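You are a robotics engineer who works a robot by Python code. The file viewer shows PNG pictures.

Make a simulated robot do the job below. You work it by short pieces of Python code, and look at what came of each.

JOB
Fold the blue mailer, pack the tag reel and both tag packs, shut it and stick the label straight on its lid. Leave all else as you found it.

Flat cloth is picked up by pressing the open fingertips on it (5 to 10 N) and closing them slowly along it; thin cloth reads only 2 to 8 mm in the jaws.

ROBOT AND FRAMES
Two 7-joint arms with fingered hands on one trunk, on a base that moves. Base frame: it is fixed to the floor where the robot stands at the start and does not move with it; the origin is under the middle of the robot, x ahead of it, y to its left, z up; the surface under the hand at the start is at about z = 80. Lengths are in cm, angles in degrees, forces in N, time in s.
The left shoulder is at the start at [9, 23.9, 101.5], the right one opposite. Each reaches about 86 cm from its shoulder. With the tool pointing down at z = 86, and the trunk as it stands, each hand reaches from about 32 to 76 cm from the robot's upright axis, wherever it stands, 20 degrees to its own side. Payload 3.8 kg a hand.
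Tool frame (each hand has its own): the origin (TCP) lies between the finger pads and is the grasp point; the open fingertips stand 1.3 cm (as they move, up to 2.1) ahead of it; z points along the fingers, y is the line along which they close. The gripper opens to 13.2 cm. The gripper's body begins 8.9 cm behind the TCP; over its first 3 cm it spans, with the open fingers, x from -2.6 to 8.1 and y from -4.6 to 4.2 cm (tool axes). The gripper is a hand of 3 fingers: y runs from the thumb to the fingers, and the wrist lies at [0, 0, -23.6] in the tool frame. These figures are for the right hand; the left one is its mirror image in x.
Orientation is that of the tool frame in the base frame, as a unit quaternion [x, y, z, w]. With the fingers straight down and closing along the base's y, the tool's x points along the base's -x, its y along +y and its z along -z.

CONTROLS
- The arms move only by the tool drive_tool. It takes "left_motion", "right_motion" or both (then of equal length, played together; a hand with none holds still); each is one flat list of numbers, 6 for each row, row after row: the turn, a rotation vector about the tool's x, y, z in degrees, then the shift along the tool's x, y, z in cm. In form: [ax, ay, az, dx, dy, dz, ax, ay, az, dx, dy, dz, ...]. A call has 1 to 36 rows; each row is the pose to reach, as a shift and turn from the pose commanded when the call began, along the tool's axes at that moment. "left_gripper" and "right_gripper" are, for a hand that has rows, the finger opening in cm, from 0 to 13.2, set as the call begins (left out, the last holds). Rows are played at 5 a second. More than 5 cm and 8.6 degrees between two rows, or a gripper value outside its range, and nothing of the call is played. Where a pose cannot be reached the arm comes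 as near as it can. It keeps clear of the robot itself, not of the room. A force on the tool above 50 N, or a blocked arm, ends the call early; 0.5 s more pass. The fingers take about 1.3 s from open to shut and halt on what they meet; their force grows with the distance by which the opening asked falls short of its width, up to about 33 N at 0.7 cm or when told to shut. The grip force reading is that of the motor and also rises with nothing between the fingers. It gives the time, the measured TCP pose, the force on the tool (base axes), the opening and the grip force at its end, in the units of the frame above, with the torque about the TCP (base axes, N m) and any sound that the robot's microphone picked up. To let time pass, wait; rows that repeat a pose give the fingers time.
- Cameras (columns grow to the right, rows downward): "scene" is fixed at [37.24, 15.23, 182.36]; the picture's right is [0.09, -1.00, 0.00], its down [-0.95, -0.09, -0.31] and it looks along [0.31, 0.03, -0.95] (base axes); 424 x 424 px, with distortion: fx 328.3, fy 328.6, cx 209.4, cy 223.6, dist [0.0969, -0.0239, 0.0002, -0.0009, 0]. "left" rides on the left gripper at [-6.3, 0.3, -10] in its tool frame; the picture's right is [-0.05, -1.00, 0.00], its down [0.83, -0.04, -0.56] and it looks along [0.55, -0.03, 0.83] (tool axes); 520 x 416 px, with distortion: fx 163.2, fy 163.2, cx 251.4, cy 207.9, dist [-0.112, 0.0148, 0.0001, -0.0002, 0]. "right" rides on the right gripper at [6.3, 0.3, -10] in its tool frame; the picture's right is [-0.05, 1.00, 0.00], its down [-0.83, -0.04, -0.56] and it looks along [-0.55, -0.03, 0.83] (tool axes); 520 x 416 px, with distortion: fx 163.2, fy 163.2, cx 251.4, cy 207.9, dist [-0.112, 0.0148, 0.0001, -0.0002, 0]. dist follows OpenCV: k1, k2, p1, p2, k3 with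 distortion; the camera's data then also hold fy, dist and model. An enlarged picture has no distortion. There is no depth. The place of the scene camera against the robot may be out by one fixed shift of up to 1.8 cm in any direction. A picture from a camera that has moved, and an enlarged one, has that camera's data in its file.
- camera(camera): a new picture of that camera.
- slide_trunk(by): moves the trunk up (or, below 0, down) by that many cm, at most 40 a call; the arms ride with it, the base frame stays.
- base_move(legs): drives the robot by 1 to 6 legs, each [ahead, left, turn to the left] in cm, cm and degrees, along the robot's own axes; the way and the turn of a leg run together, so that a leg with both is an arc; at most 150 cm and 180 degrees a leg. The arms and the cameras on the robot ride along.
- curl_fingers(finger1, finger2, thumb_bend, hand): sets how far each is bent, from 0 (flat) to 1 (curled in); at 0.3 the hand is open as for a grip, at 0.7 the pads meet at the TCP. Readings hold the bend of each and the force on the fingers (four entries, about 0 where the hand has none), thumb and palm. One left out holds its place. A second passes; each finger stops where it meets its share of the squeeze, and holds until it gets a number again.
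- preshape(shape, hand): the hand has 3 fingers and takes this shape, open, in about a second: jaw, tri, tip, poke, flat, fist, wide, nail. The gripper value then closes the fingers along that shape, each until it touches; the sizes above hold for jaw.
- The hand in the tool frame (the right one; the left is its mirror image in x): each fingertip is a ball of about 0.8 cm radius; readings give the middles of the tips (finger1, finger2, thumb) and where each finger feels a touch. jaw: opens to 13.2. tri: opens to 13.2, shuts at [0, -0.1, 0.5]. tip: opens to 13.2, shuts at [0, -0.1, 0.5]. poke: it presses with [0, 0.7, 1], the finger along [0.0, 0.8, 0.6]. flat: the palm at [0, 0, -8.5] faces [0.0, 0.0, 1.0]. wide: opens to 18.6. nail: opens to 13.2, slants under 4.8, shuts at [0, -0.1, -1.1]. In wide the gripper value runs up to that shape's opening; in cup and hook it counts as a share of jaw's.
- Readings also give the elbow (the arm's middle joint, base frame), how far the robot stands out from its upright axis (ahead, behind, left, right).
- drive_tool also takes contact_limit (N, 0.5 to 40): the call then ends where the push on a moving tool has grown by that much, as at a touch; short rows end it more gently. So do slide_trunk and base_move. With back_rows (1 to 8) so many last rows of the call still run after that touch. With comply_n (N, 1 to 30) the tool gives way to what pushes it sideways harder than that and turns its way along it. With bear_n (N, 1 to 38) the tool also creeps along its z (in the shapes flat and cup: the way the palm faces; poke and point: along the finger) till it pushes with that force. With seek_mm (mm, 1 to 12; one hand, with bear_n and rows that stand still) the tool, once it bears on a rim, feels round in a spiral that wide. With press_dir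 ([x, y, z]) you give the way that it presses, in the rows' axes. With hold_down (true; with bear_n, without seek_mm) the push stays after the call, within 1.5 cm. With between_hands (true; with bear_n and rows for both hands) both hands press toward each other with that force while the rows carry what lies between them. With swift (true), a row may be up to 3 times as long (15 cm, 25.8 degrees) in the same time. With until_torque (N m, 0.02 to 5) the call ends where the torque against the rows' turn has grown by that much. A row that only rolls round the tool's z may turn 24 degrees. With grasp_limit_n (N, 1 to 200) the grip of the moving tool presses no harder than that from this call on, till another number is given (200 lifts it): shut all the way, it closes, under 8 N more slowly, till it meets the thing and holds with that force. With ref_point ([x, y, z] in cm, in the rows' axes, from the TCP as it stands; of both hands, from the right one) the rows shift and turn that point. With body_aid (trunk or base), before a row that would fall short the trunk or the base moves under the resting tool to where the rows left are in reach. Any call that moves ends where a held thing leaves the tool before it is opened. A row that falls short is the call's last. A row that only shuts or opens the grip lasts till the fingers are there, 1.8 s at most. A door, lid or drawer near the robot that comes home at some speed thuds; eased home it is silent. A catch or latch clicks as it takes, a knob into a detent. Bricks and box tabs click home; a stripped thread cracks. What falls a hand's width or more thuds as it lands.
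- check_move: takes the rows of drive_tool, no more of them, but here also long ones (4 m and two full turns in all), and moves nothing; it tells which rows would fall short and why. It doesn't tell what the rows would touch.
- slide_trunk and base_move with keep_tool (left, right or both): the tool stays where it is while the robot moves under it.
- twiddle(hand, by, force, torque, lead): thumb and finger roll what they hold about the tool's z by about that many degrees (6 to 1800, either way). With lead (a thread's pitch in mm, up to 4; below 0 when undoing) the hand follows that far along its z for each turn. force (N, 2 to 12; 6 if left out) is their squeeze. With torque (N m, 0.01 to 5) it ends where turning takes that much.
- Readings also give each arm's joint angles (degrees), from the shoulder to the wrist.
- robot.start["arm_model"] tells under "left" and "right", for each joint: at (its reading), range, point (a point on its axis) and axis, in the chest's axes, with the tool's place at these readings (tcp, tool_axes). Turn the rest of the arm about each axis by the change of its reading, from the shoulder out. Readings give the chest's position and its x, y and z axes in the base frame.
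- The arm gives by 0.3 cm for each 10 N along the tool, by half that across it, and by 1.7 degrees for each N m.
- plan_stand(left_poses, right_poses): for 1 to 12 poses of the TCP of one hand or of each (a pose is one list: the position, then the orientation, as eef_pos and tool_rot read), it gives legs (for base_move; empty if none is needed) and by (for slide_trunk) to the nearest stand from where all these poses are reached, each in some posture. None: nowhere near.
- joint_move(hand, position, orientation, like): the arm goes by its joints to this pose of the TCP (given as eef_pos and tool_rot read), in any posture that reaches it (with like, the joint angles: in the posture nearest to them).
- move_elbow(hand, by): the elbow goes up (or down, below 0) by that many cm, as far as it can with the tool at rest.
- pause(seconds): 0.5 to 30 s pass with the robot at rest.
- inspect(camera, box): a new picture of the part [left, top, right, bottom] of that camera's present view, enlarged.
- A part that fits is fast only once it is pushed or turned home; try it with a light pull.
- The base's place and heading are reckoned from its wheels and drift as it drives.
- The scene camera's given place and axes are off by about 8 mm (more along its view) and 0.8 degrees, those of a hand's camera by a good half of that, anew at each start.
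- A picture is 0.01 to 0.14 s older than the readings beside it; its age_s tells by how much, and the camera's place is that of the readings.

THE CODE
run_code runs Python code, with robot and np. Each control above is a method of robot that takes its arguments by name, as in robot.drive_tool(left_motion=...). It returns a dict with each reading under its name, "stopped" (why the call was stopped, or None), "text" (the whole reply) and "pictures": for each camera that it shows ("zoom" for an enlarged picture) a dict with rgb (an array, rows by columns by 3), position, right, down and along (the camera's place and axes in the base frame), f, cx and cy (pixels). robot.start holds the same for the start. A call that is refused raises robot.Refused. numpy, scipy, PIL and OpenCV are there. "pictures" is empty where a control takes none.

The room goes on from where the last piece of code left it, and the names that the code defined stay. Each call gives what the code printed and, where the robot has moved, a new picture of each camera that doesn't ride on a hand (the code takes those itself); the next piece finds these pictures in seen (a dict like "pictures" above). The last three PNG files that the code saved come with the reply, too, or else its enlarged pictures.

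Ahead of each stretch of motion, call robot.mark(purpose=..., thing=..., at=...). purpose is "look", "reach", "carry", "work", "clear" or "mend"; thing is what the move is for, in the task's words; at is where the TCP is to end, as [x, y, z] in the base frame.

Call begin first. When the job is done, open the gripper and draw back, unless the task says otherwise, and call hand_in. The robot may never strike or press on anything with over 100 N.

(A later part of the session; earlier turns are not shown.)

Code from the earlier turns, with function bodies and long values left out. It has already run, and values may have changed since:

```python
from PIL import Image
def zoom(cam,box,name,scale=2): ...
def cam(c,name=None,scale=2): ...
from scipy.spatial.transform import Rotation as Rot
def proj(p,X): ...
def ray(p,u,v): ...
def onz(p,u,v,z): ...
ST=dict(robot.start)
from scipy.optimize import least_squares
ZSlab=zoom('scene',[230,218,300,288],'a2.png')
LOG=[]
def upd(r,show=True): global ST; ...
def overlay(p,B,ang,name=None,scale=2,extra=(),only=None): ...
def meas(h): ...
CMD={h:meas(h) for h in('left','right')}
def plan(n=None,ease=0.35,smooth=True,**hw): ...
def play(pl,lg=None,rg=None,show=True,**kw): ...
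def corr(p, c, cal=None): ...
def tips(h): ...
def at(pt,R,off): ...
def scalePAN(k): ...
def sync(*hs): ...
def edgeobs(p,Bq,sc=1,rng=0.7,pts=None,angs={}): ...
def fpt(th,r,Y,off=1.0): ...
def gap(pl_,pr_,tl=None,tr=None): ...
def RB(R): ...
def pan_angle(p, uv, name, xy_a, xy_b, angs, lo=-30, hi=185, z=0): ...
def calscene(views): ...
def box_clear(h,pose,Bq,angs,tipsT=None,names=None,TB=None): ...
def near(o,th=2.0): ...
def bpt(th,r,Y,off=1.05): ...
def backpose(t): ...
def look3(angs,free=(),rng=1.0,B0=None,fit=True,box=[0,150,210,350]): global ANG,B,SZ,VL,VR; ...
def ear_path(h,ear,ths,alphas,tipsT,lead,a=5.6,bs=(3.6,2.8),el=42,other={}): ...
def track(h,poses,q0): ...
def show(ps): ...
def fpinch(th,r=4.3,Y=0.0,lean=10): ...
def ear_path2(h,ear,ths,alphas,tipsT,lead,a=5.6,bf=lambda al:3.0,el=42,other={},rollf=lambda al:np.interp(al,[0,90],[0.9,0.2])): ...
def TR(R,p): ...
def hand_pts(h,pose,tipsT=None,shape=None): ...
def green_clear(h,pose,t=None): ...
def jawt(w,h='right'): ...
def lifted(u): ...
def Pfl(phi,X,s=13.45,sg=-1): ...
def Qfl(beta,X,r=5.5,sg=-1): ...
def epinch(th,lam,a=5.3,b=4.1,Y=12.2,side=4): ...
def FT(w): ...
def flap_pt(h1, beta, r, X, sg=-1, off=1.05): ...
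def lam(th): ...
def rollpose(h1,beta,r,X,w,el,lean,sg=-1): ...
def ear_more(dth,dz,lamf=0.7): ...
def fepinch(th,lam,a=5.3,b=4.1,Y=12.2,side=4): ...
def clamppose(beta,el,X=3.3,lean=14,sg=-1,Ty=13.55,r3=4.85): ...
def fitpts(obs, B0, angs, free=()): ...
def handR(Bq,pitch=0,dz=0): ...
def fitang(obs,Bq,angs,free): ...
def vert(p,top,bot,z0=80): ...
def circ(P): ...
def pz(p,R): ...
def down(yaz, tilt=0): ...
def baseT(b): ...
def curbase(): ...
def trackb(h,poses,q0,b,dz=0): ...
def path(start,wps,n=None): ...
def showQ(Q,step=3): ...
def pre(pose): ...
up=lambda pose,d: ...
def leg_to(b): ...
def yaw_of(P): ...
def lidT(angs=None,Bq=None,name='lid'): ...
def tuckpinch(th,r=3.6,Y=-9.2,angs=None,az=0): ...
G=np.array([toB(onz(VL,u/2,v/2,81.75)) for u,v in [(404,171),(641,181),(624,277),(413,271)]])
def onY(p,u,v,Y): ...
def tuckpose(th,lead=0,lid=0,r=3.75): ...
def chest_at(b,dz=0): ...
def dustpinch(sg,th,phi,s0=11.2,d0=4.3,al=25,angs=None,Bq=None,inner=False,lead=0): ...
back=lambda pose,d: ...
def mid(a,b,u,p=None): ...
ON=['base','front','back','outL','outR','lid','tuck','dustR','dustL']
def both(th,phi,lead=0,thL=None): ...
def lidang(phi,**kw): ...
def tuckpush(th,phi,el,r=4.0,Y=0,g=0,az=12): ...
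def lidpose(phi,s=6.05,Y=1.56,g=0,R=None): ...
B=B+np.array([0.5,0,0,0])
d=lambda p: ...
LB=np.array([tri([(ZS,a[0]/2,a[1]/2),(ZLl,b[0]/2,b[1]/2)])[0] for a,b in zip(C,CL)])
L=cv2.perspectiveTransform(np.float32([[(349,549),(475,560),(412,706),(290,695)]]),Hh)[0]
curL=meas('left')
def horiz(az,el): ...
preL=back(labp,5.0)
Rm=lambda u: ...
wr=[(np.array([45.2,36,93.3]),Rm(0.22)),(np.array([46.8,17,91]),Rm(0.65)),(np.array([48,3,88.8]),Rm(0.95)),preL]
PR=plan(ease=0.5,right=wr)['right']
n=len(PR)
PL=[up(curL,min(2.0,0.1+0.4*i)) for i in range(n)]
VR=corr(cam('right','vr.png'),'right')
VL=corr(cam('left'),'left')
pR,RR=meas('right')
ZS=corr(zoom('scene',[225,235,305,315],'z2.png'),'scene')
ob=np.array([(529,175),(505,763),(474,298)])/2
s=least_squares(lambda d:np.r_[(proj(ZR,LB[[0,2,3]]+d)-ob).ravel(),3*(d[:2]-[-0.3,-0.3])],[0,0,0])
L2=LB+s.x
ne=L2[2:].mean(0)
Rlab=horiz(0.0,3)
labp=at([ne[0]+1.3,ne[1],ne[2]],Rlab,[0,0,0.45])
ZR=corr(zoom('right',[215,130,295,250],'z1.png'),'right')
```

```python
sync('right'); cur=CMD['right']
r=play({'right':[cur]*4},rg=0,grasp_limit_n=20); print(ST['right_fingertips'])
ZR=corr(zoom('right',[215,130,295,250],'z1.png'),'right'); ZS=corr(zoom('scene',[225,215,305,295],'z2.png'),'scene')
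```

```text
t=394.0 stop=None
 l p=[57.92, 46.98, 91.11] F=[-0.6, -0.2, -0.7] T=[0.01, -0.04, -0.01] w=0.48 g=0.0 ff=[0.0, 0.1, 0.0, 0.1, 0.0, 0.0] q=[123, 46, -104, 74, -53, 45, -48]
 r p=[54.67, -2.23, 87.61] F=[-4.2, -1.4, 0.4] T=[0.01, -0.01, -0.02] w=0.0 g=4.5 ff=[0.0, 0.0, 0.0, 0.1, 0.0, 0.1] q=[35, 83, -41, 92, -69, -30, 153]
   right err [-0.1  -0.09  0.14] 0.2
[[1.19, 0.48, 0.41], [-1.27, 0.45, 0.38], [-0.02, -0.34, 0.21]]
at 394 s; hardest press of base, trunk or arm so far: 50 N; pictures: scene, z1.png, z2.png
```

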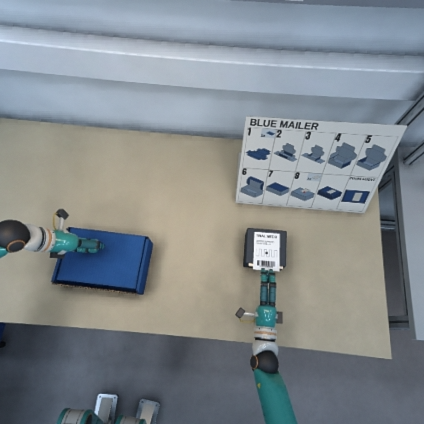

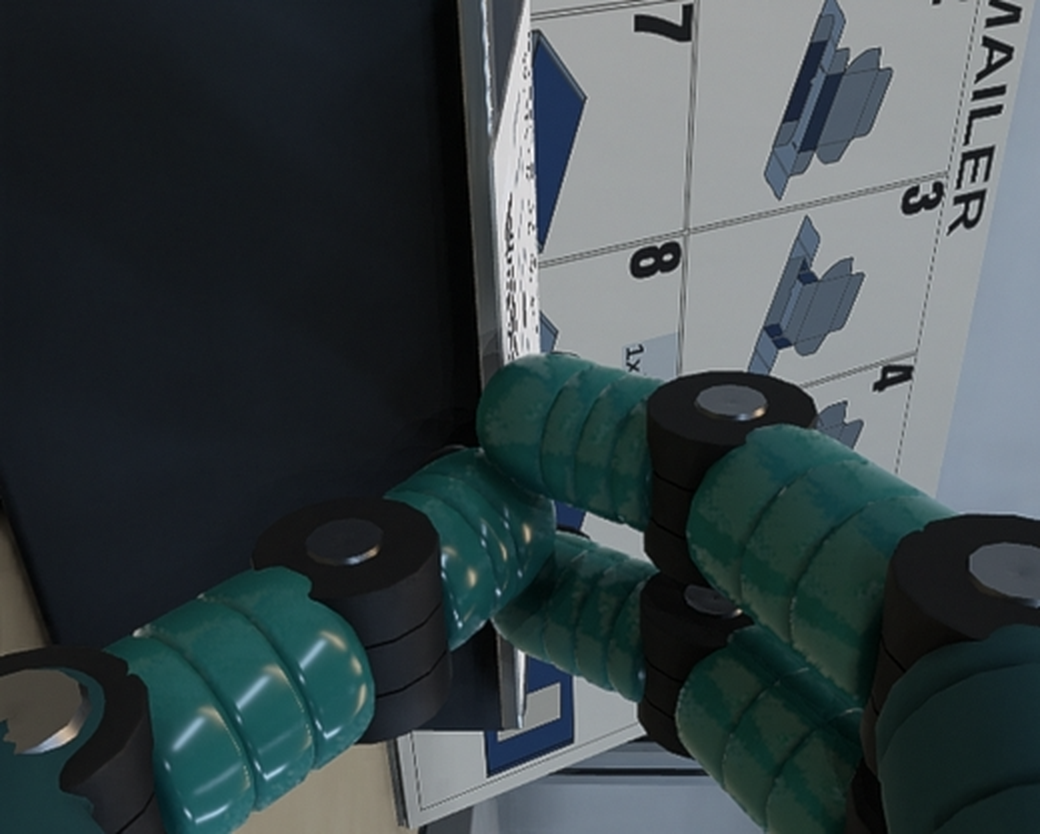

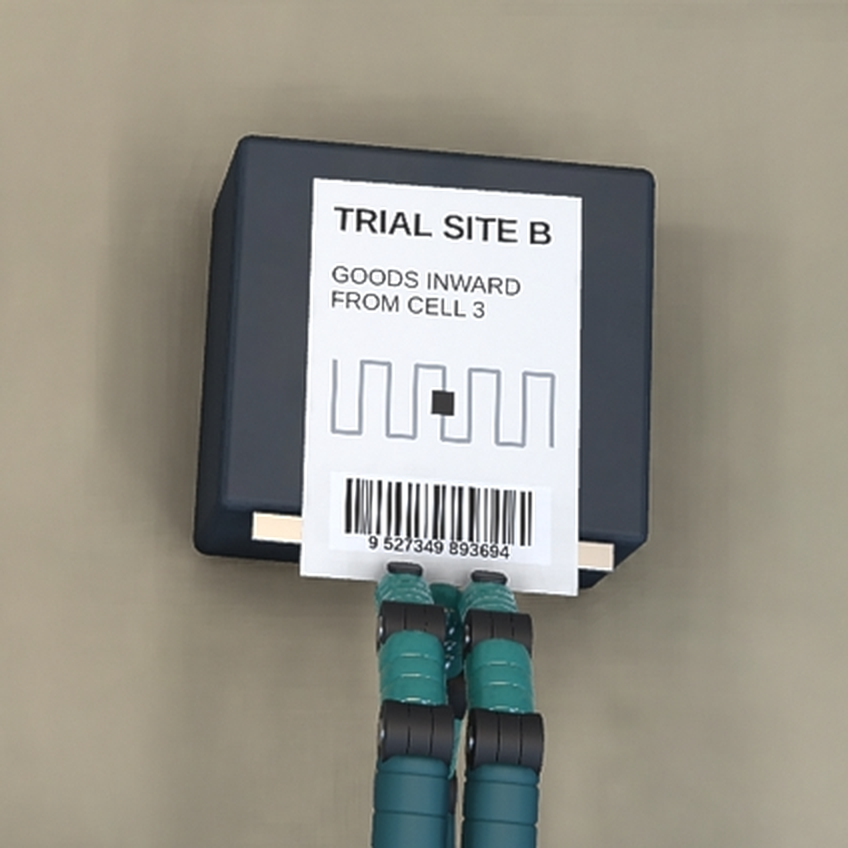

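```python
print(LOG[-2]['text'][-900:])
r=upd(robot.pause(seconds=0.5)); print(ST['right_mean force'])
cal=np.array([-0.2,-0.45,0])
L3=np.array([onz(ZS,u/2,v/2,87.65) for u,v in [(313,178),(582,197),(578,596),(300,575)]]); print(L3,L3-LB,yaw_of(L3))
print('bar',[onz(ZS,u/2,v/2,87.55) for u,v in [(252,540),(613,571),(253,512)]],'stand',onz(ZS,230/2,508/2,87.6))
pR,RR=meas('right'); print(proj(ZS,[pR+RR@np.array(t) for t in ST['right_fingertips']])*2)
```

```text
-48.3]
left_elbow: [33.95, 78.52, 119.55]
right_eef_pos: [54.77, -2.14, 87.47]
right_tool_rot: [0.514, 0.512, 0.484, 0.489]
right_force: [-0.9, 0.0, -0.6]
right_wrist_torque: [-0.02, 0.01, 0.0]
right_width: 1.69
right_finger_force: 0.0
right_shape: jaw
right_bend: [0.65, 0.65, 0.65]
right_finger forces: [0.0, 0.1, 0.1, 0.0, 0.0, 0.1]
right_fingertips: [[1.17, 1.61, 0.51], [-1.18, 1.58, 0.48], [-0.09, -1.79, 0.38]]
right_joint angles: [35.0, 82.8, -40.9, 91.6, -69.1, -30.1, 153.0]
right_elbow: [5.65, -5.59, 103.66]
right joints allow a turn about the tool's z of: [300.0, -330.0]
trunk travel left (down, up): [-40.6, 7.5]
robot x, y, heading: [-6.13, 50.06, -3.6]
stands out: [70.3, 28.0, 39.1, 60.7]
chest position: [-2.99, 49.9, 110.87]
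chest axes: [[0.9196, -0.0558, -0.389], [0.0605, 0.9982, 0.0], [0.3883, -0.0236, 0.9212]]
hardest press of base, trunk or arm so far: 50 N
stops so far: 1
t=394.5 stop=None
 l p=[57.91, 46.98, 91.13] F=[0.7, -0.2, -0.1] T=[0.02, 0.0, -0.01] w=0.48 g=0.2 ff=[0.0, 0.0, 0.0, 0.1, 0.0, 0.1] q=[123, 46, -104, 74, -53, 45, -48]
 r p=[54.66, -2.23, 87.61] F=[-3.6, -0.4, 0.3] T=[0.04, 0.03, -0.04] w=0.0 g=5.4 ff=[0.1, 0.0, 0.0, 0.0, 0.1, 0.0] q=[35, 83, -41, 92, -69, -30, 153]
[-3.99, 0.04, 1.15]
[[67.08  2.36 87.65]
 [67.18 -5.27 87.65]
 [55.79 -5.41 87.65]
 [55.7   2.2  87.65]] [[ 1.55 -0.01 -0.14]
 [ 1.67 -0.03 -0.12]
 [ 1.64 -0.27 -0.16]
 [ 1.51 -0.19 -0.08]] (np.float64(-89.30446847869821), np.float64(-179.22118778853502))
bar [array([56.58,  3.55, 87.55]), array([56.58, -6.37, 87.55]), array([57.36,  3.56, 87.55])] stand [57.41  4.21 87.6 ]
[[419.72 604.57]
 [508.07 610.34]
 [456.15 622.69]]
at 395 s; hardest press of base, trunk or arm so far: 50 N; pictures: scene
```

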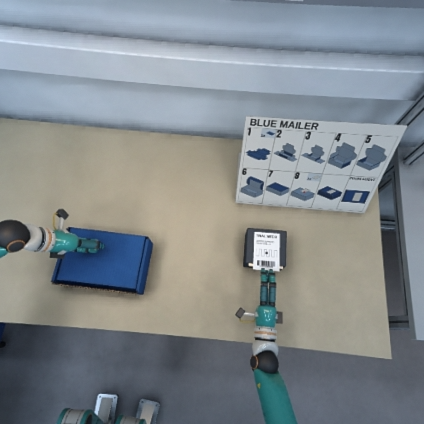

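```python
print(LB, L3)
ps=cam('scene','s0.png'); pr=cam('right','r0.png')
```

```text
[[65.52  2.38 87.79]
 [65.51 -5.24 87.77]
 [54.14 -5.14 87.81]
 [54.19  2.39 87.73]] [[67.08  2.36 87.65]
 [67.18 -5.27 87.65]
 [55.79 -5.41 87.65]
 [55.7   2.2  87.65]]
at 395 s; hardest press of base, trunk or arm so far: 50 N; pictures: s0.png, r0.png
```

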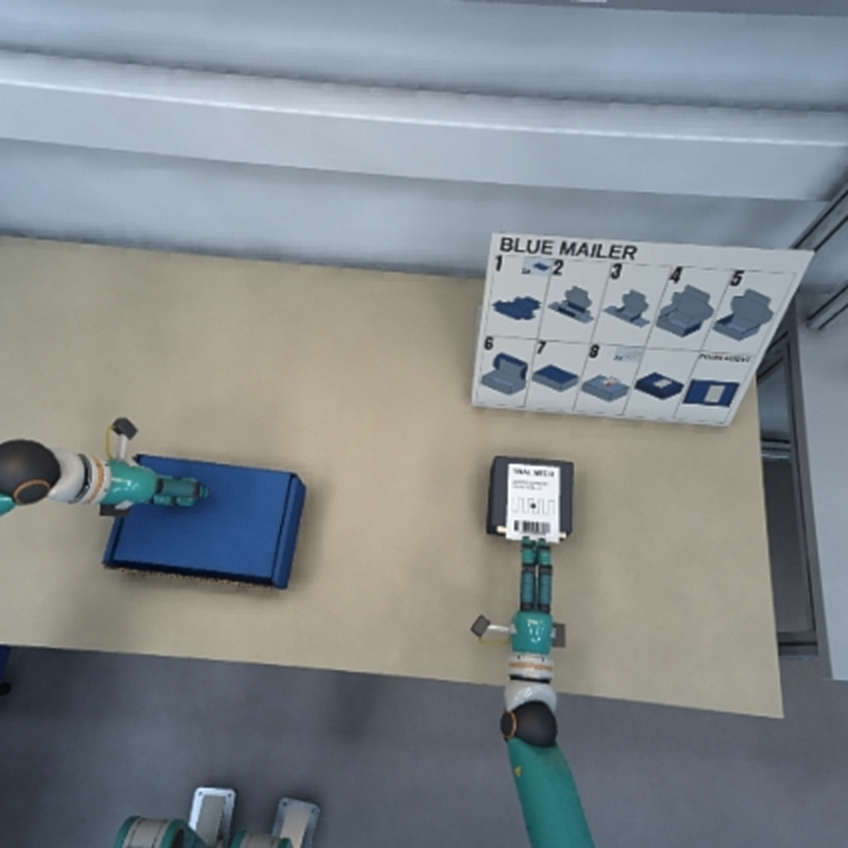

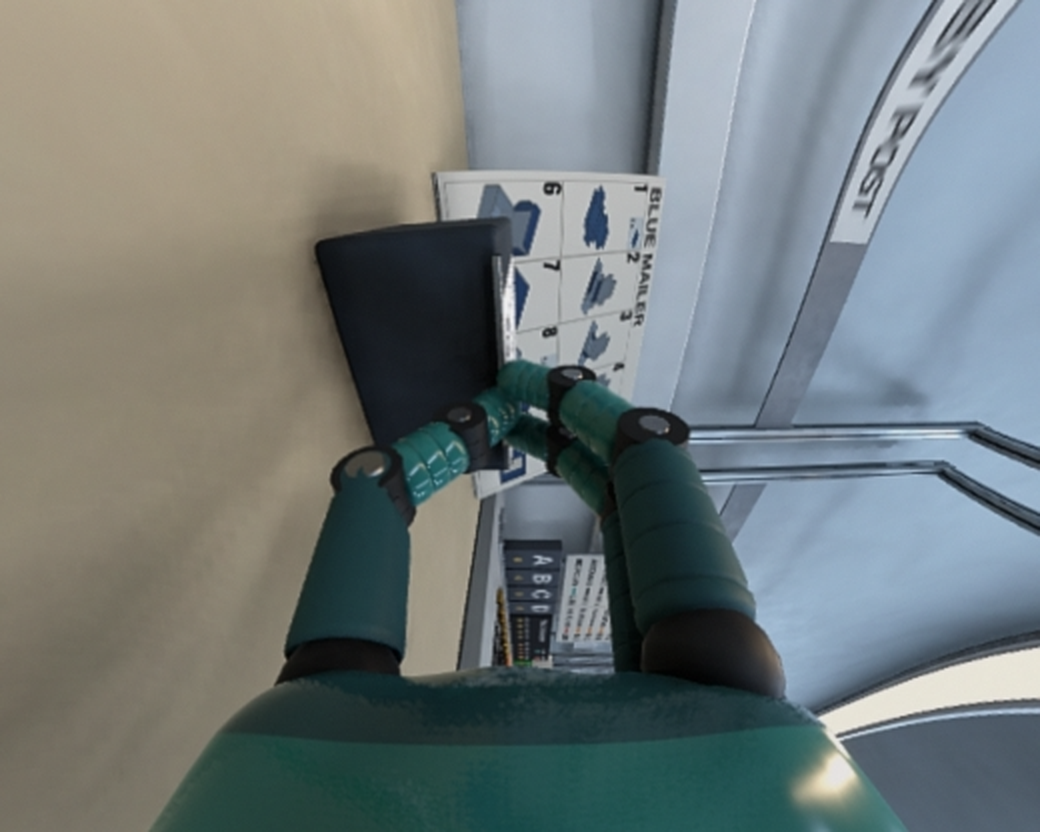

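```python
z1=zoom('scene',[235,220,300,285],'z1.png')
z2=zoom('right',[220,150,300,250],'z2.png')
z3=zoom('scene',[285,165,385,215],'z3.png')
for k in ST:
    if k.startswith('right'): print(k, np.round(ST[k],2) if not isinstance(ST[k],(str,dict)) and ST[k] is not None and not (isinstance(ST[k],list) and len(ST[k]) and isinstance(ST[k][0],(str,dict,type(None)))) else ST[k])
```

```text
right_eef_pos [54.66 -2.23 87.61]
right_tool_rot [0.51 0.51 0.48 0.49]
right_force [-3.6 -0.4  0.3]
right_wrist_torque [ 0.04  0.03 -0.04]
right_width 0.0
right_finger_force 5.4
right_shape jaw
right_bend [0.71 0.72 0.71]
right_finger forces [0.1 0.  0.  0.  0.1 0. ]
right_fingertips [[ 1.19  0.48  0.41]
 [-1.21  0.49  0.48]
 [ 0.07 -0.24  0.17]]
right_joint angles [ 34.8  82.9 -40.9  91.8 -69.1 -30.3 153. ]
right_elbow [  5.65  -5.59 103.66]
right joints allow a turn about the tool's z of [ 300. -330.]
right_mean force [-3.99  0.04  1.15]
right_touch [None, None, [0.04, -3.37, 0.98]]
right_still pressing with 18
right hand out of reach, approached as far as the arm can row 1
at 395 s; hardest press of base, trunk or arm so far: 50 N; pictures: z1.png, z2.png, z3.png
```

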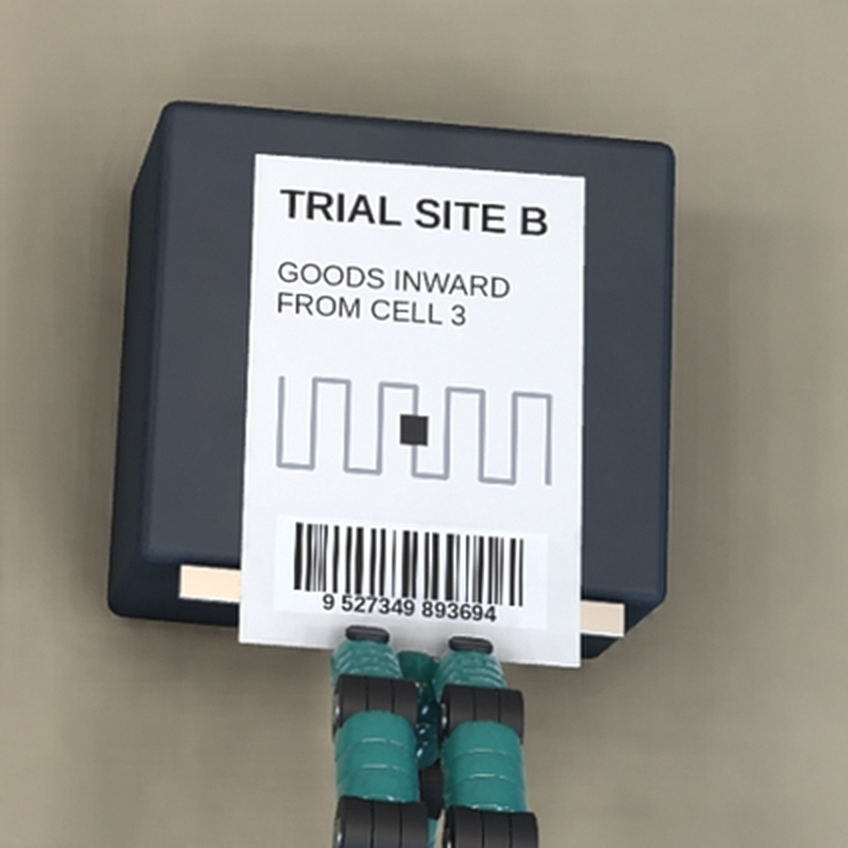

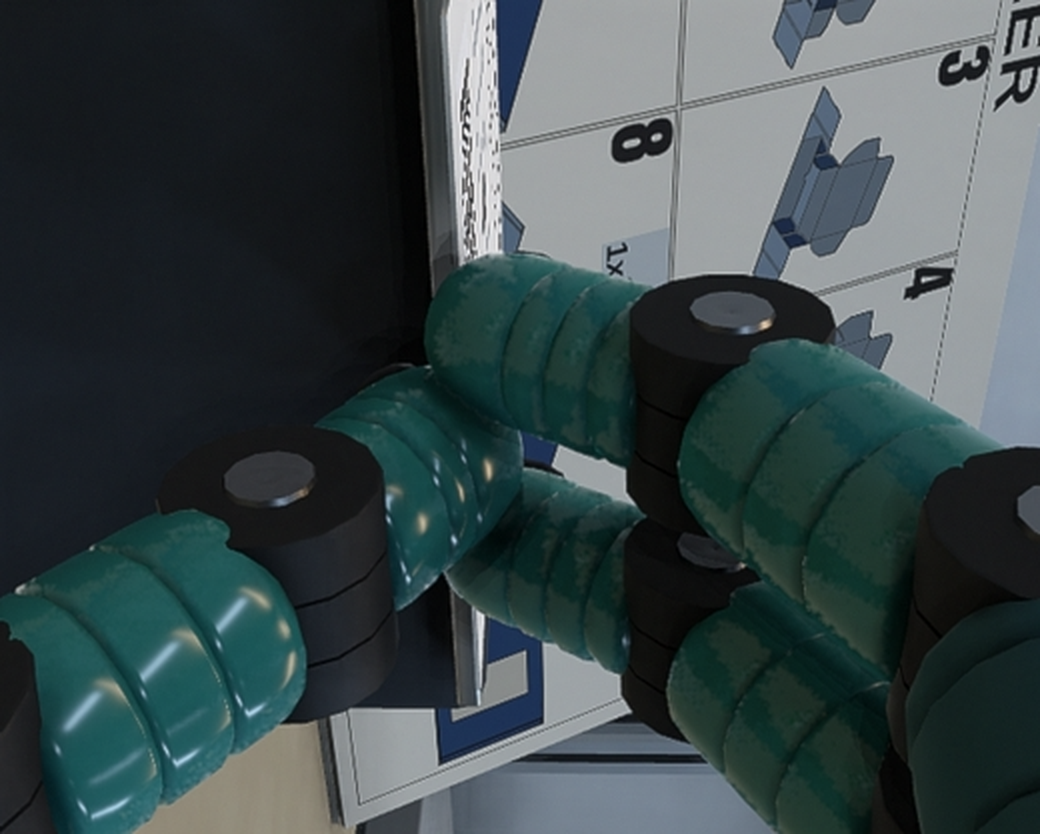

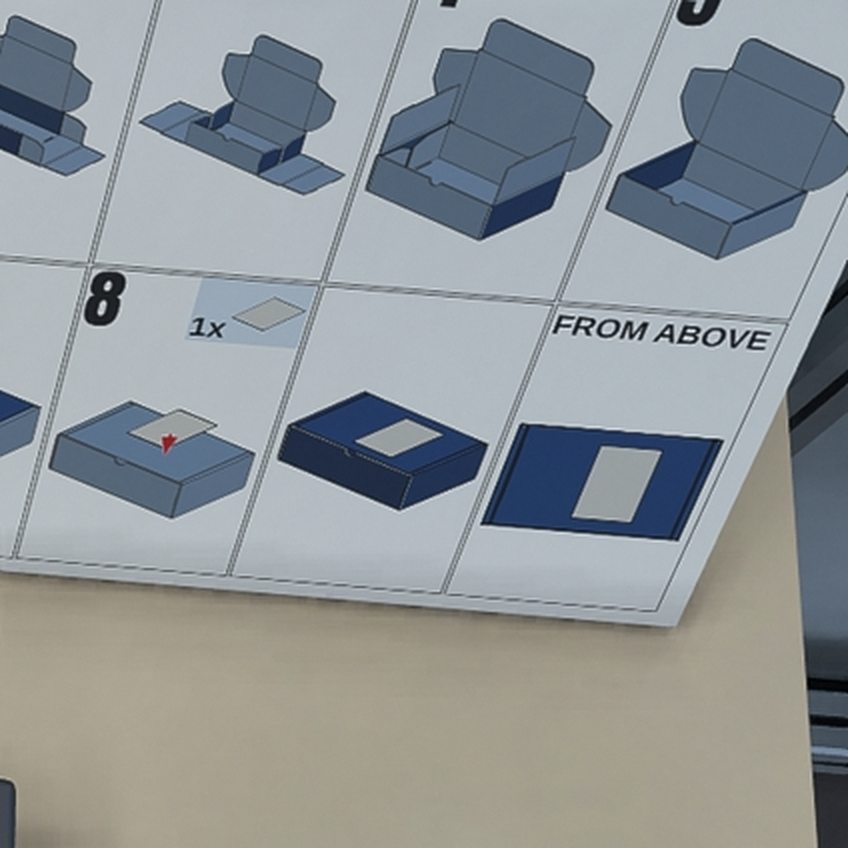

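```python
sync('right')
p,R=CMD['right']
tgt=(p+np.array([-1.2,0,0]),R)
robot.mark(purpose='mend',thing='label',at=[float(v) for v in tgt[0]])
r=play(plan(n=4,right=[tgt]))
z1=zoom('scene',[235,220,300,285],'z1.png')
z2=zoom('right',[220,150,300,250],'z2.png')
```

```text
t=395.8 stop=None
 l p=[57.96, 46.98, 91.1] F=[-0.2, 0.6, -0.2] T=[0.01, -0.02, 0.01] w=0.48 g=0.0 ff=[0.0, 0.1, 0.0, 0.1, 0.0, 0.1] q=[123, 46, -104, 74, -53, 45, -48]
 r p=[53.62, -2.09, 87.74] F=[0.3, -0.7, 0.2] T=[0.04, 0.02, -0.01] w=0.0 g=11.3 ff=[0.0, 0.0, 0.1, 0.1, 0.0, 0.0] q=[33, 84, -40, 94, -69, -32, 153]
   right err [0.16 0.14 0.13] 0.2
at 396 s; hardest press of base, trunk or arm so far: 50 N; pictures: scene, z1.png, z2.png
```

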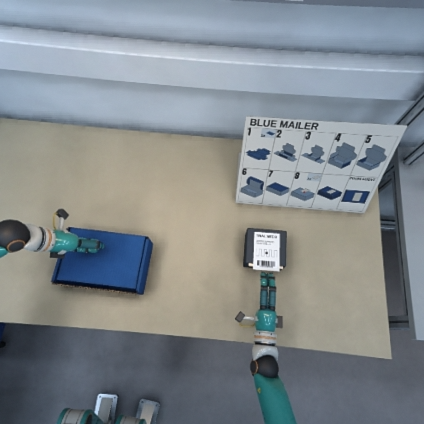

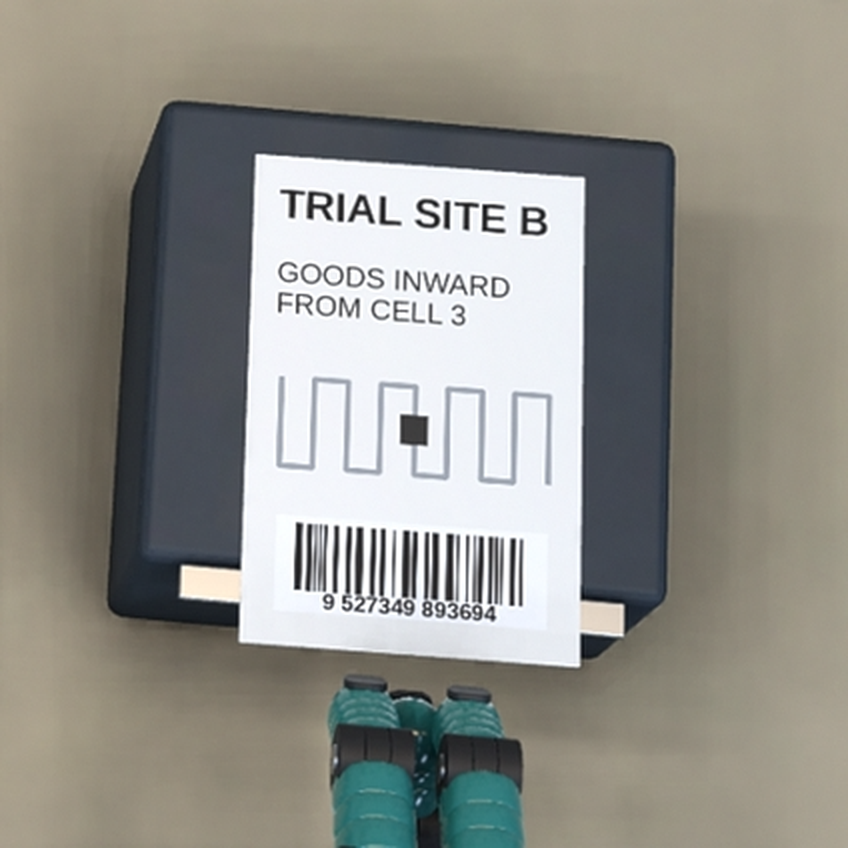

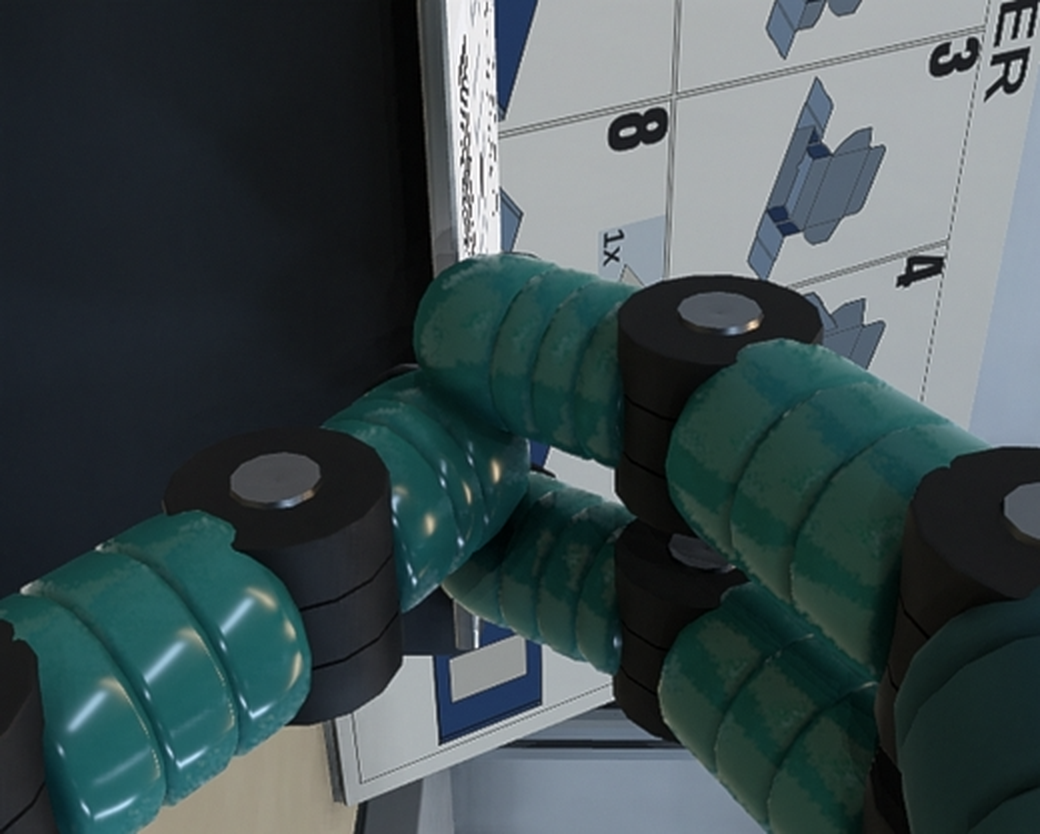

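```python
print([ (r.get('t'), list(r['pictures'].keys())) for r in LOG[-7:]])
G=dict(globals())
L=[(k,v) for k,v in G.items() if isinstance(v,dict) and 'rgb' in v]
print(L[-1][1].keys())
for k,v in L:
    print(k, v['rgb'].shape, np.round(v['position'],1), round(float(v['f']),0), np.round([v['cx'],v['cy']]), v.get('t'), v.get('age_s'))
import os,glob,time
fs=sorted(glob.glob('*.png'),key=os.path.getmtime)[-14:]
print(os.getcwd(),[(f,round(time.time()-os.path.getmtime(f))) for f in fs])
```

```text
Traceback (most recent call last):
  File "code243", line 2, in <module>
    print([ (r.get('t'), list(r['pictures'].keys())) for r in LOG[-7:]])
                              ~^^^^^^^^^^^^
KeyError: 'pictures'
at 396 s; hardest press of base, trunk or arm so far: 50 N; pictures: none, as the robot has not moved
```

```python
G=dict(globals())
L=[(k,v) for k,v in G.items() if isinstance(v,dict) and 'rgb' in v]
print(L[-1][1].keys())
for k,v in L:
    print(k, v['rgb'].shape, np.round(v['position'],1), round(float(v['f']),0), np.round([v['cx'],v['cy']]), v.get('t'), v.get('age_s'))
import os,glob,time
fs=sorted(glob.glob('*.png'),key=os.path.getmtime)[-14:]
print(os.getcwd(),[(f,round(time.time()-os.path.getmtime(f))) for f in fs])
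```

```text
dict_keys(['position', 'right', 'down', 'along', 'f', 'cx', 'cy', 'age_s', 'rgb'])
z1 (424, 424, 3) [ 37.2  15.2 182.4] 2150.0 [-166.   24.] None 0.086
z2 (417, 520, 3) [43.7  4.4 88.4] 666.0 [224. 242.] None 0.038
z3 (424, 424, 3) [ 37.2  15.2 182.4] 1442.0 [-330.  358.] None 0.109
L0 (416, 520, 3) [ 40.6  43.5 113. ] 163.0 [251. 208.] None 0.024
Z (424, 424, 3) [ 37.2  15.2 182.4] 683.0 [402. 229.] None 0.068
Za (424, 424, 3) [ 37.2  15.2 182.4] 1642.0 [395. 143.] None 0.068
Zb (424, 424, 3) [ 37.2  15.2 182.4] 1660.0 [961. 143.] None 0.068
Zc (424, 424, 3) [ 37.2  15.2 182.4] 1650.0 [446. 467.] None 0.068
ZL1 (417, 520, 3) [ 40.6  43.5 113. ] 427.0 [-108.  703.] None 0.024
ZL2 (417, 520, 3) [51.2 77.3 94.7] 1138.0 [1599.  191.] None 0.043
ZR1 (417, 520, 3) [ 37.6   3.4 108.4] 485.0 [-108.  237.] None 0.021
ZL3 (417, 520, 3) [ 40.6  43.5 113. ] 181.0 [377. 150.] None 0.024
ZR3 (417, 520, 3) [38.6 47.  94.8] 688.0 [221. 208.] None 0.024
Zs (424, 424, 3) [ 37.2  15.2 182.4] 2350.0 [ 912. -361.] None 0.072
ps (424, 424, 3) [ 37.2  15.2 182.4] 328.0 [209. 224.] None 0.109
ZRlab (417, 520, 3) [ 37.6   3.4 108.4] 820.0 [320.  40.] None 0.021
ZSlab (424, 424, 3) [ 37.2  15.2 182.4] 1998.0 [-124.   34.] None 0.068
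ZRg (417, 520, 3) [ 37.6   3.4 108.4] 895.0 [  7. 370.] None 0.021
R1 (416, 520, 3) [ 41.6  49.9 108.3] 163.0 [251. 208.] None 0.034
L1 (416, 520, 3) [ 44.8  90.  113.1] 163.0 [251. 208.] None 0.038
ZR (417, 520, 3) [44.3  4.7 88.5] 552.0 [247. 272.] None 0.016
ZL_a (417, 520, 3) [ 56.5  58.8 101.2] 279.0 [240. 237.] None 0.036
R3 (416, 520, 3) [38.6 47.  94.8] 163.0 [251. 208.] None 0.026
L4 (416, 520, 3) [56.5 57.9 92.6] 163.0 [251. 208.] None 0.028
Zq (417, 520, 3) [38.6 47.  94.8] 331.0 [-167.  536.] None 0.024
ZR4 (417, 520, 3) [49.  48.1 91. ] 687.0 [355. 155.] None 0.021
ZL4 (417, 520, 3) [56.7 57.7 90.8] 586.0 [226. 201.] None 0.042
ZRl (417, 520, 3) [ 49.4  16.3 100.9] 715.0 [-70. -31.] None 0.039
R5 (416, 520, 3) [53.6 48.7 93.7] 163.0 [251. 208.] None 0.03
L5 (416, 520, 3) [56.9 57.9 90.3] 163.0 [251. 208.] None 0.033
ZR5 (417, 520, 3) [49.  48.1 91. ] 417.0 [171.  53.] None 0.021
Zn1 (417, 520, 3) [50.4 47.8 92.7] 767.0 [-844. 1181.] None 0.048
Zn2 (417, 520, 3) [56.8 57.8 90.6] 683.0 [925. 944.] None 0.018
R0c (416, 520, 3) [ 41.3  50.1 108.6] 163.0 [251. 208.] None 0.034
VR (416, 520, 3) [39.4  5.4 89.3] 163.0 [251. 208.] None 0.038
VL (416, 520, 3) [ 62.3  52.  100.6] 163.0 [251. 208.] None 0.041
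ZLred (417, 520, 3) [ 60.7  72.4 101.4] 452.0 [13. 24.] None 0.015
ZSred (424, 424, 3) [ 37.2  15.2 182.4] 1894.0 [1174.  528.] None 0.093
SZ (424, 424, 3) [ 38.2  13.4 183.2] 1004.0 [539. 102.] None 0.053
ZSr (424, 424, 3) [ 38.2  13.4 183.2] 1894.0 [1174.  528.] None 0.093
cl (416, 520, 3) [40.  66.3 91.3] 163.0 [251. 208.] None 0.03
pr (416, 520, 3) [44.6  4.4 88.4] 163.0 [251. 208.] None 0.028
ZG (424, 424, 3) [ 38.2  13.4 183.2] 1994.0 [ 118. -188.] None 0.101
Z1 (424, 424, 3) [ 38.2  13.4 183.2] 1578.0 [979. 464.] None 0.072
ZL (417, 520, 3) [ 37.5  58.4 102. ] 259.0 [ 47. 286.] None 0.019
Z2 (424, 424, 3) [ 38.2  13.4 183.2] 1400.0 [40. 16.] None 0.072
ZK (424, 424, 3) [ 38.2  13.4 183.2] 716.0 [379. -48.] None 0.072
SZ0 (424, 424, 3) [ 38.2  13.4 183.2] 782.0 [465. 127.] None 0.111
ZLr (417, 520, 3) [ 69.6  80.2 100.2] 929.0 [29. 17.] None 0.042
ZZ (417, 520, 3) [ 53.4  45.9 101.3] 401.0 [264. 177.] None 0.038
ZT (417, 520, 3) [ 63.2  16.4 113.8] 407.0 [250. 258.] None 0.044
ZS (424, 424, 3) [ 38.2  13.4 183.2] 1749.0 [-82.  46.] None 0.064
ZLl (417, 520, 3) [62.4 52.2 98.9] 589.0 [-350.  485.] None 0.032
/workdir/runs/start0 [('r.png', 2455), ('a2.png', 2429), ('a3.png', 2428), ('l.png', 2412), ('s.png', 2410), ('sz.png', 2349), ('z0.png', 1619), ('vr.png', 288), ('vl.png', 286), ('s0.png', 136), ('r0.png', 134), ('z3.png', 120), ('z1.png', 54), ('z2.png', 52)]
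at 396 s; hardest press of base, trunk or arm so far: 50 N; pictures: none, as the robot has not moved
```

```python
def sv(p,name,scale=2):
    im=Image.fromarray(p['rgb']); im.resize((im.width*scale,im.height*scale),Image.LANCZOS).save(name)
sv(ZSlab,'a1.png'); sv(ZR,'a2.png'); sv(ZS,'a3.png')
```

```text
at 396 s; hardest press of base, trunk or arm so far: 50 N; pictures: a1.png, a2.png, a3.png
```

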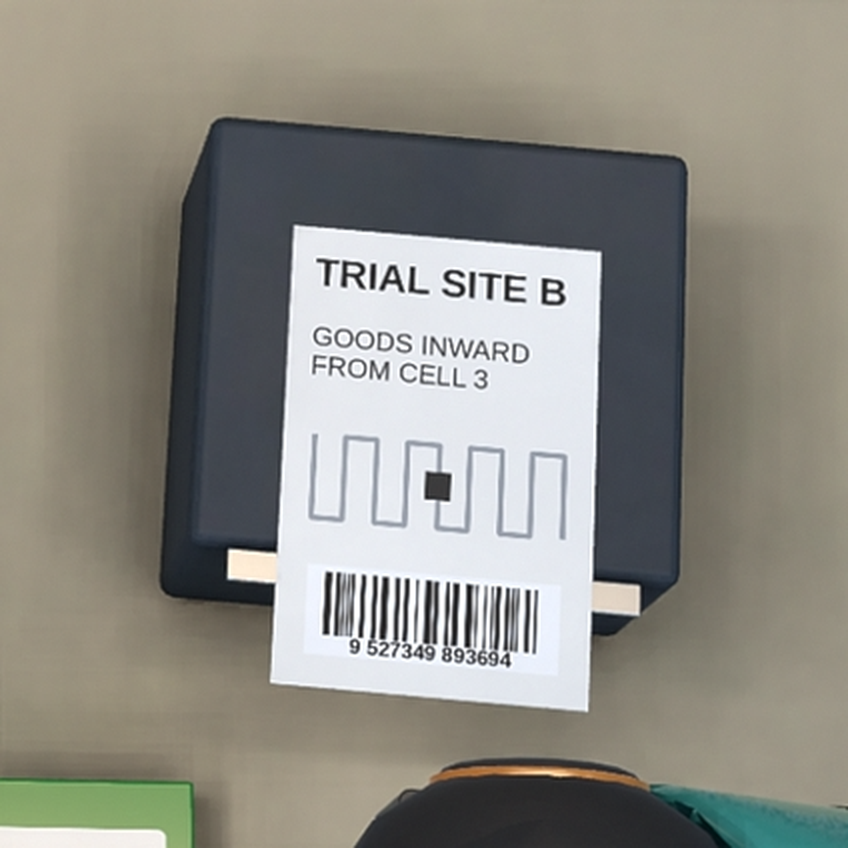

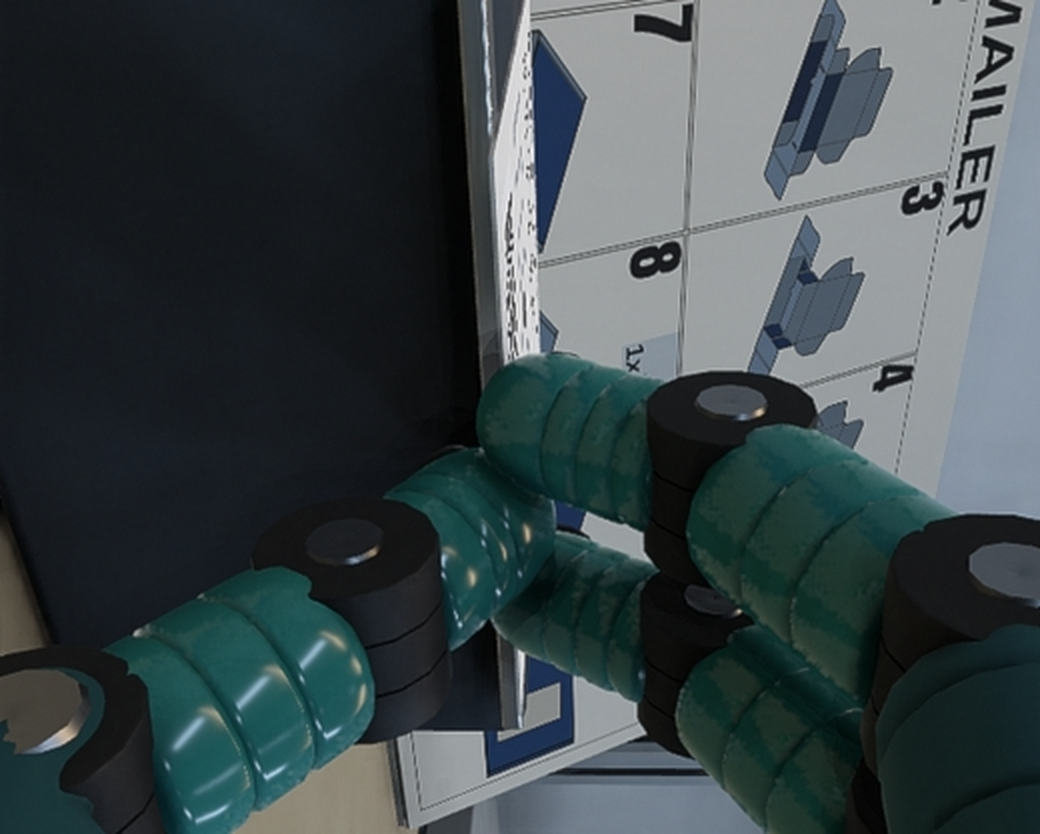

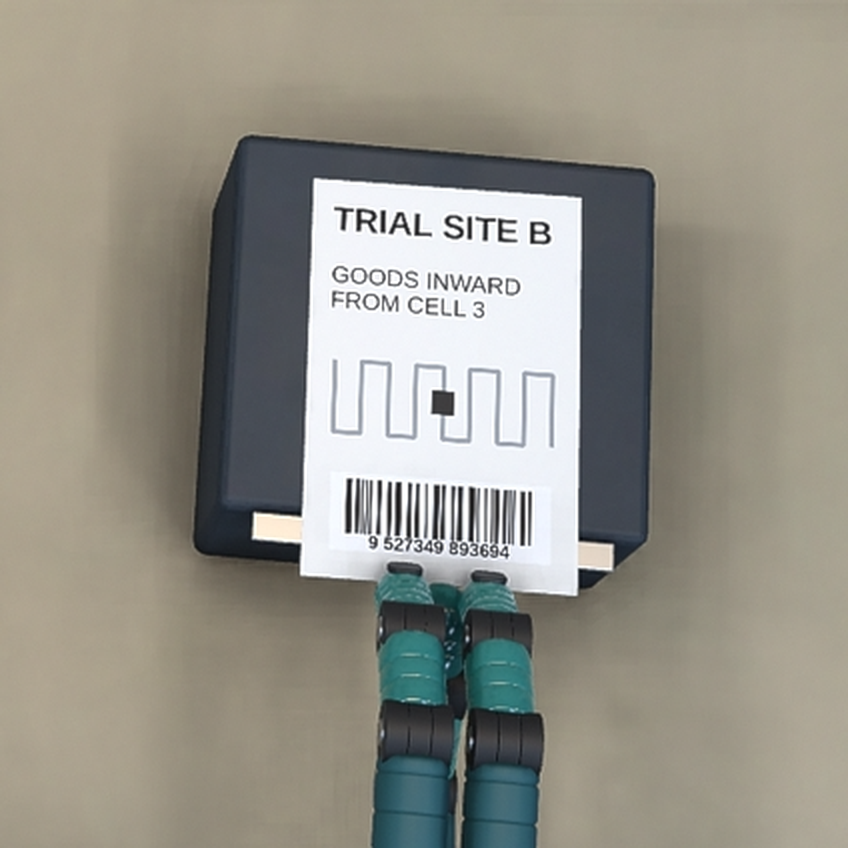

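```python
import linecache
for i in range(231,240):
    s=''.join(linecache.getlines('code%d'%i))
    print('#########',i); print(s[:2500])
sv(VR,'a1.png')
```

```text
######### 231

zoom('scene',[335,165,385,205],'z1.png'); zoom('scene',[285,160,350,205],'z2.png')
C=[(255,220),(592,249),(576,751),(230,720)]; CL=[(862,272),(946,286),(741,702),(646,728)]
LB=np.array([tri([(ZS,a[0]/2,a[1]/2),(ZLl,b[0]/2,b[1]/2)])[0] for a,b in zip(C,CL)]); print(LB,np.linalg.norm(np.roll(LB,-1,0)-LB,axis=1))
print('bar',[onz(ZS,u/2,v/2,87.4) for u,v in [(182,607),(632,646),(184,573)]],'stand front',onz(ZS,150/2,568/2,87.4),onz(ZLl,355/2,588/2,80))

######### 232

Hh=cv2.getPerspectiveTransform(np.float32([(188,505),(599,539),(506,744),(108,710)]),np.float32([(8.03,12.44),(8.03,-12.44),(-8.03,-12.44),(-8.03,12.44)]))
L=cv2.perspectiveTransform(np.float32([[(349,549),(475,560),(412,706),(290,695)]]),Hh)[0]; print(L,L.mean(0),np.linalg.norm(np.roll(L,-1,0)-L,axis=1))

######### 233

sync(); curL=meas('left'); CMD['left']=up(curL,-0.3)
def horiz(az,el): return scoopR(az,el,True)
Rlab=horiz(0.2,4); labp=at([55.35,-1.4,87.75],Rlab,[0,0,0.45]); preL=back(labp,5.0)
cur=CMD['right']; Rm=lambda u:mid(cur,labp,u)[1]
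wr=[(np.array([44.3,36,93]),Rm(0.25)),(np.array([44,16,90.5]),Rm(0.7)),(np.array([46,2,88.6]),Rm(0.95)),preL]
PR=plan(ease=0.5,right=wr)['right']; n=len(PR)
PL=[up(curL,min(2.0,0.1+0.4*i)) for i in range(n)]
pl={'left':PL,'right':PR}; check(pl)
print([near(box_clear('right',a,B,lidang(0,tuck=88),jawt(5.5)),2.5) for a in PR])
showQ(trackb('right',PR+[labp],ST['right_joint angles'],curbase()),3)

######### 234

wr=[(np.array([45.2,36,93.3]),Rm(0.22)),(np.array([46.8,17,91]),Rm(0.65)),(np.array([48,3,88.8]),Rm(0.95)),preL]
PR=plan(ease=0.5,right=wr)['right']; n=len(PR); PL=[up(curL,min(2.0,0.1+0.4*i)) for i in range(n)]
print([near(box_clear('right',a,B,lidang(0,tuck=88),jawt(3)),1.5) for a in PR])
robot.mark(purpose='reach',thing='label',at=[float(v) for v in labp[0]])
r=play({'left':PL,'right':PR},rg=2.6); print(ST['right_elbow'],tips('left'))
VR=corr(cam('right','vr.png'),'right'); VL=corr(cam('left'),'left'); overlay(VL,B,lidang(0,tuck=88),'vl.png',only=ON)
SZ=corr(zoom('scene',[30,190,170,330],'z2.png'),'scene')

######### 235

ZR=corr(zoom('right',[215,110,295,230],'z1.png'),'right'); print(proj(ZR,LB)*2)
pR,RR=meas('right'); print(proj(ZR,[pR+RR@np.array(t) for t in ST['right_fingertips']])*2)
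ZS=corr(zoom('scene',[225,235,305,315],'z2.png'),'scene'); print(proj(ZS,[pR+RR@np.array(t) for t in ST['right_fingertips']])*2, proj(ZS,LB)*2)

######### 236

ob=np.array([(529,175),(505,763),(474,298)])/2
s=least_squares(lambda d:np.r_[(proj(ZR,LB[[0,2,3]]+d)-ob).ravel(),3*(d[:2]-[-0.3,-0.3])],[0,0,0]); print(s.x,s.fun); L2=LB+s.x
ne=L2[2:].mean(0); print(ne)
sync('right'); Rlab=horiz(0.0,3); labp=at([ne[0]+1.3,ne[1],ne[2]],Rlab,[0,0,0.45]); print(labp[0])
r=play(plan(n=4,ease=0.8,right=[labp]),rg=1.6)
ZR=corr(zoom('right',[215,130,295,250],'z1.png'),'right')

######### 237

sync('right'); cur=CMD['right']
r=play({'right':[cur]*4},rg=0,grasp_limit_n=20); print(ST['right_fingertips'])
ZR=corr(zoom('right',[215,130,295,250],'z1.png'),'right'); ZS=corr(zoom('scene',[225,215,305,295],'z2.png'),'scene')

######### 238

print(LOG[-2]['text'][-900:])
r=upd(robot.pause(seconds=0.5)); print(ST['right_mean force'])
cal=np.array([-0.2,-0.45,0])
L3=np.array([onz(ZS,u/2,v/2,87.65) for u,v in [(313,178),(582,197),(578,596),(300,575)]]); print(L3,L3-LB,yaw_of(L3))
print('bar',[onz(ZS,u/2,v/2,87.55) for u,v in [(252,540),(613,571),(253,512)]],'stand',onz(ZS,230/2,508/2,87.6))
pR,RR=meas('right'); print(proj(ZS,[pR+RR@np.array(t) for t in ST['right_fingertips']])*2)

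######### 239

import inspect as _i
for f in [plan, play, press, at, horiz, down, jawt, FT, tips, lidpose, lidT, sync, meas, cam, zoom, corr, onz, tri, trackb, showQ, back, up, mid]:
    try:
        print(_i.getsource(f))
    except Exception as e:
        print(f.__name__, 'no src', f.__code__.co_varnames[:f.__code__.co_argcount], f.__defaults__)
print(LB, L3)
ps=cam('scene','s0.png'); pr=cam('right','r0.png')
at 396 s; hardest press of base, trunk or arm so far: 50 N; pictures: a1.png
```

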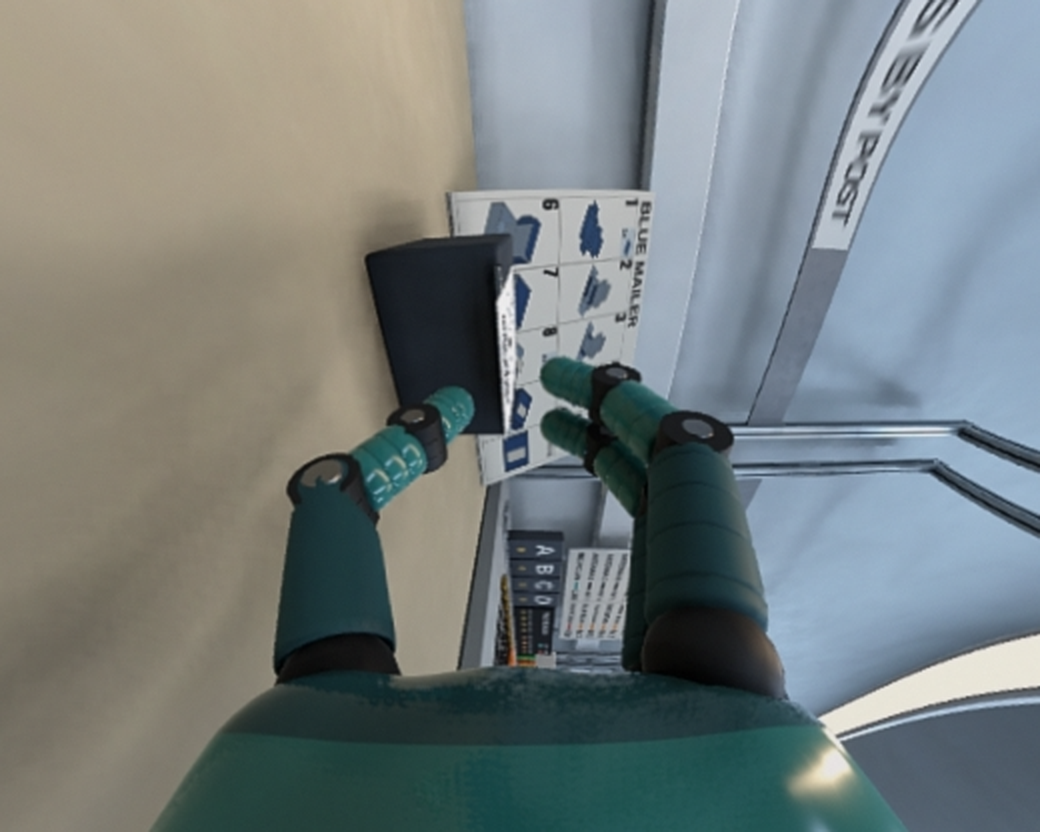

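```python
print(ST['right_fingertips'])
def toolpt(p,pose,u,v,xt):
    P,R=pose; o=R.T@(p['position']-P); d=R.T@ray(p,u/2,v/2); return o+d*(xt-o[0])/d[0]
pose0=(np.array([54.66,-2.23,87.61]),Rot.from_quat([0.514,0.511,0.484,0.49]).as_matrix())
prc=corr(pr,'right')
for n,(u,v,x) in dict(fD=(572,374,2.15),fP=(655,424,2.25),tD=(459,412,1.0),tP=(365,462,1.1)).items(): print(n,toolpt(prc,pose0,u,v,x))
pose1=(np.array([49.91,-1.16,88.01]),Rot.from_quat([0.516,0.519,0.486,0.478]).as_matrix())
for n,(u,v,x) in dict(fD=(617,372,2.15),fP=(698,428,2.25),tD=(413,414,1.0),tP=(323,472,1.1),ft=(560,378,1.2),tt=(453,408,0)).items(): print(n,toolpt(VR,pose1,u,v,x))
```

```text
[[1.23, 0.38, 0.41], [-1.2, 0.46, 0.39], [0.07, -0.24, 0.17]]
fD [ 2.15  2.27 -1.11]
fP [ 2.25  3.77 -4.13]
tD [ 1.   -1.46 -1.26]
tP [ 1.1  -3.79 -3.78]
fD [ 2.15  3.65 -1.52]
fP [ 2.25  4.63 -4.66]
tD [ 1.   -2.86 -1.62]
tP [ 1.1  -4.64 -4.42]
ft [1.2  2.15 0.07]
tt [ 0.   -1.93  0.26]
at 396 s; hardest press of base, trunk or arm so far: 50 N; pictures: none, as the robot has not moved
```

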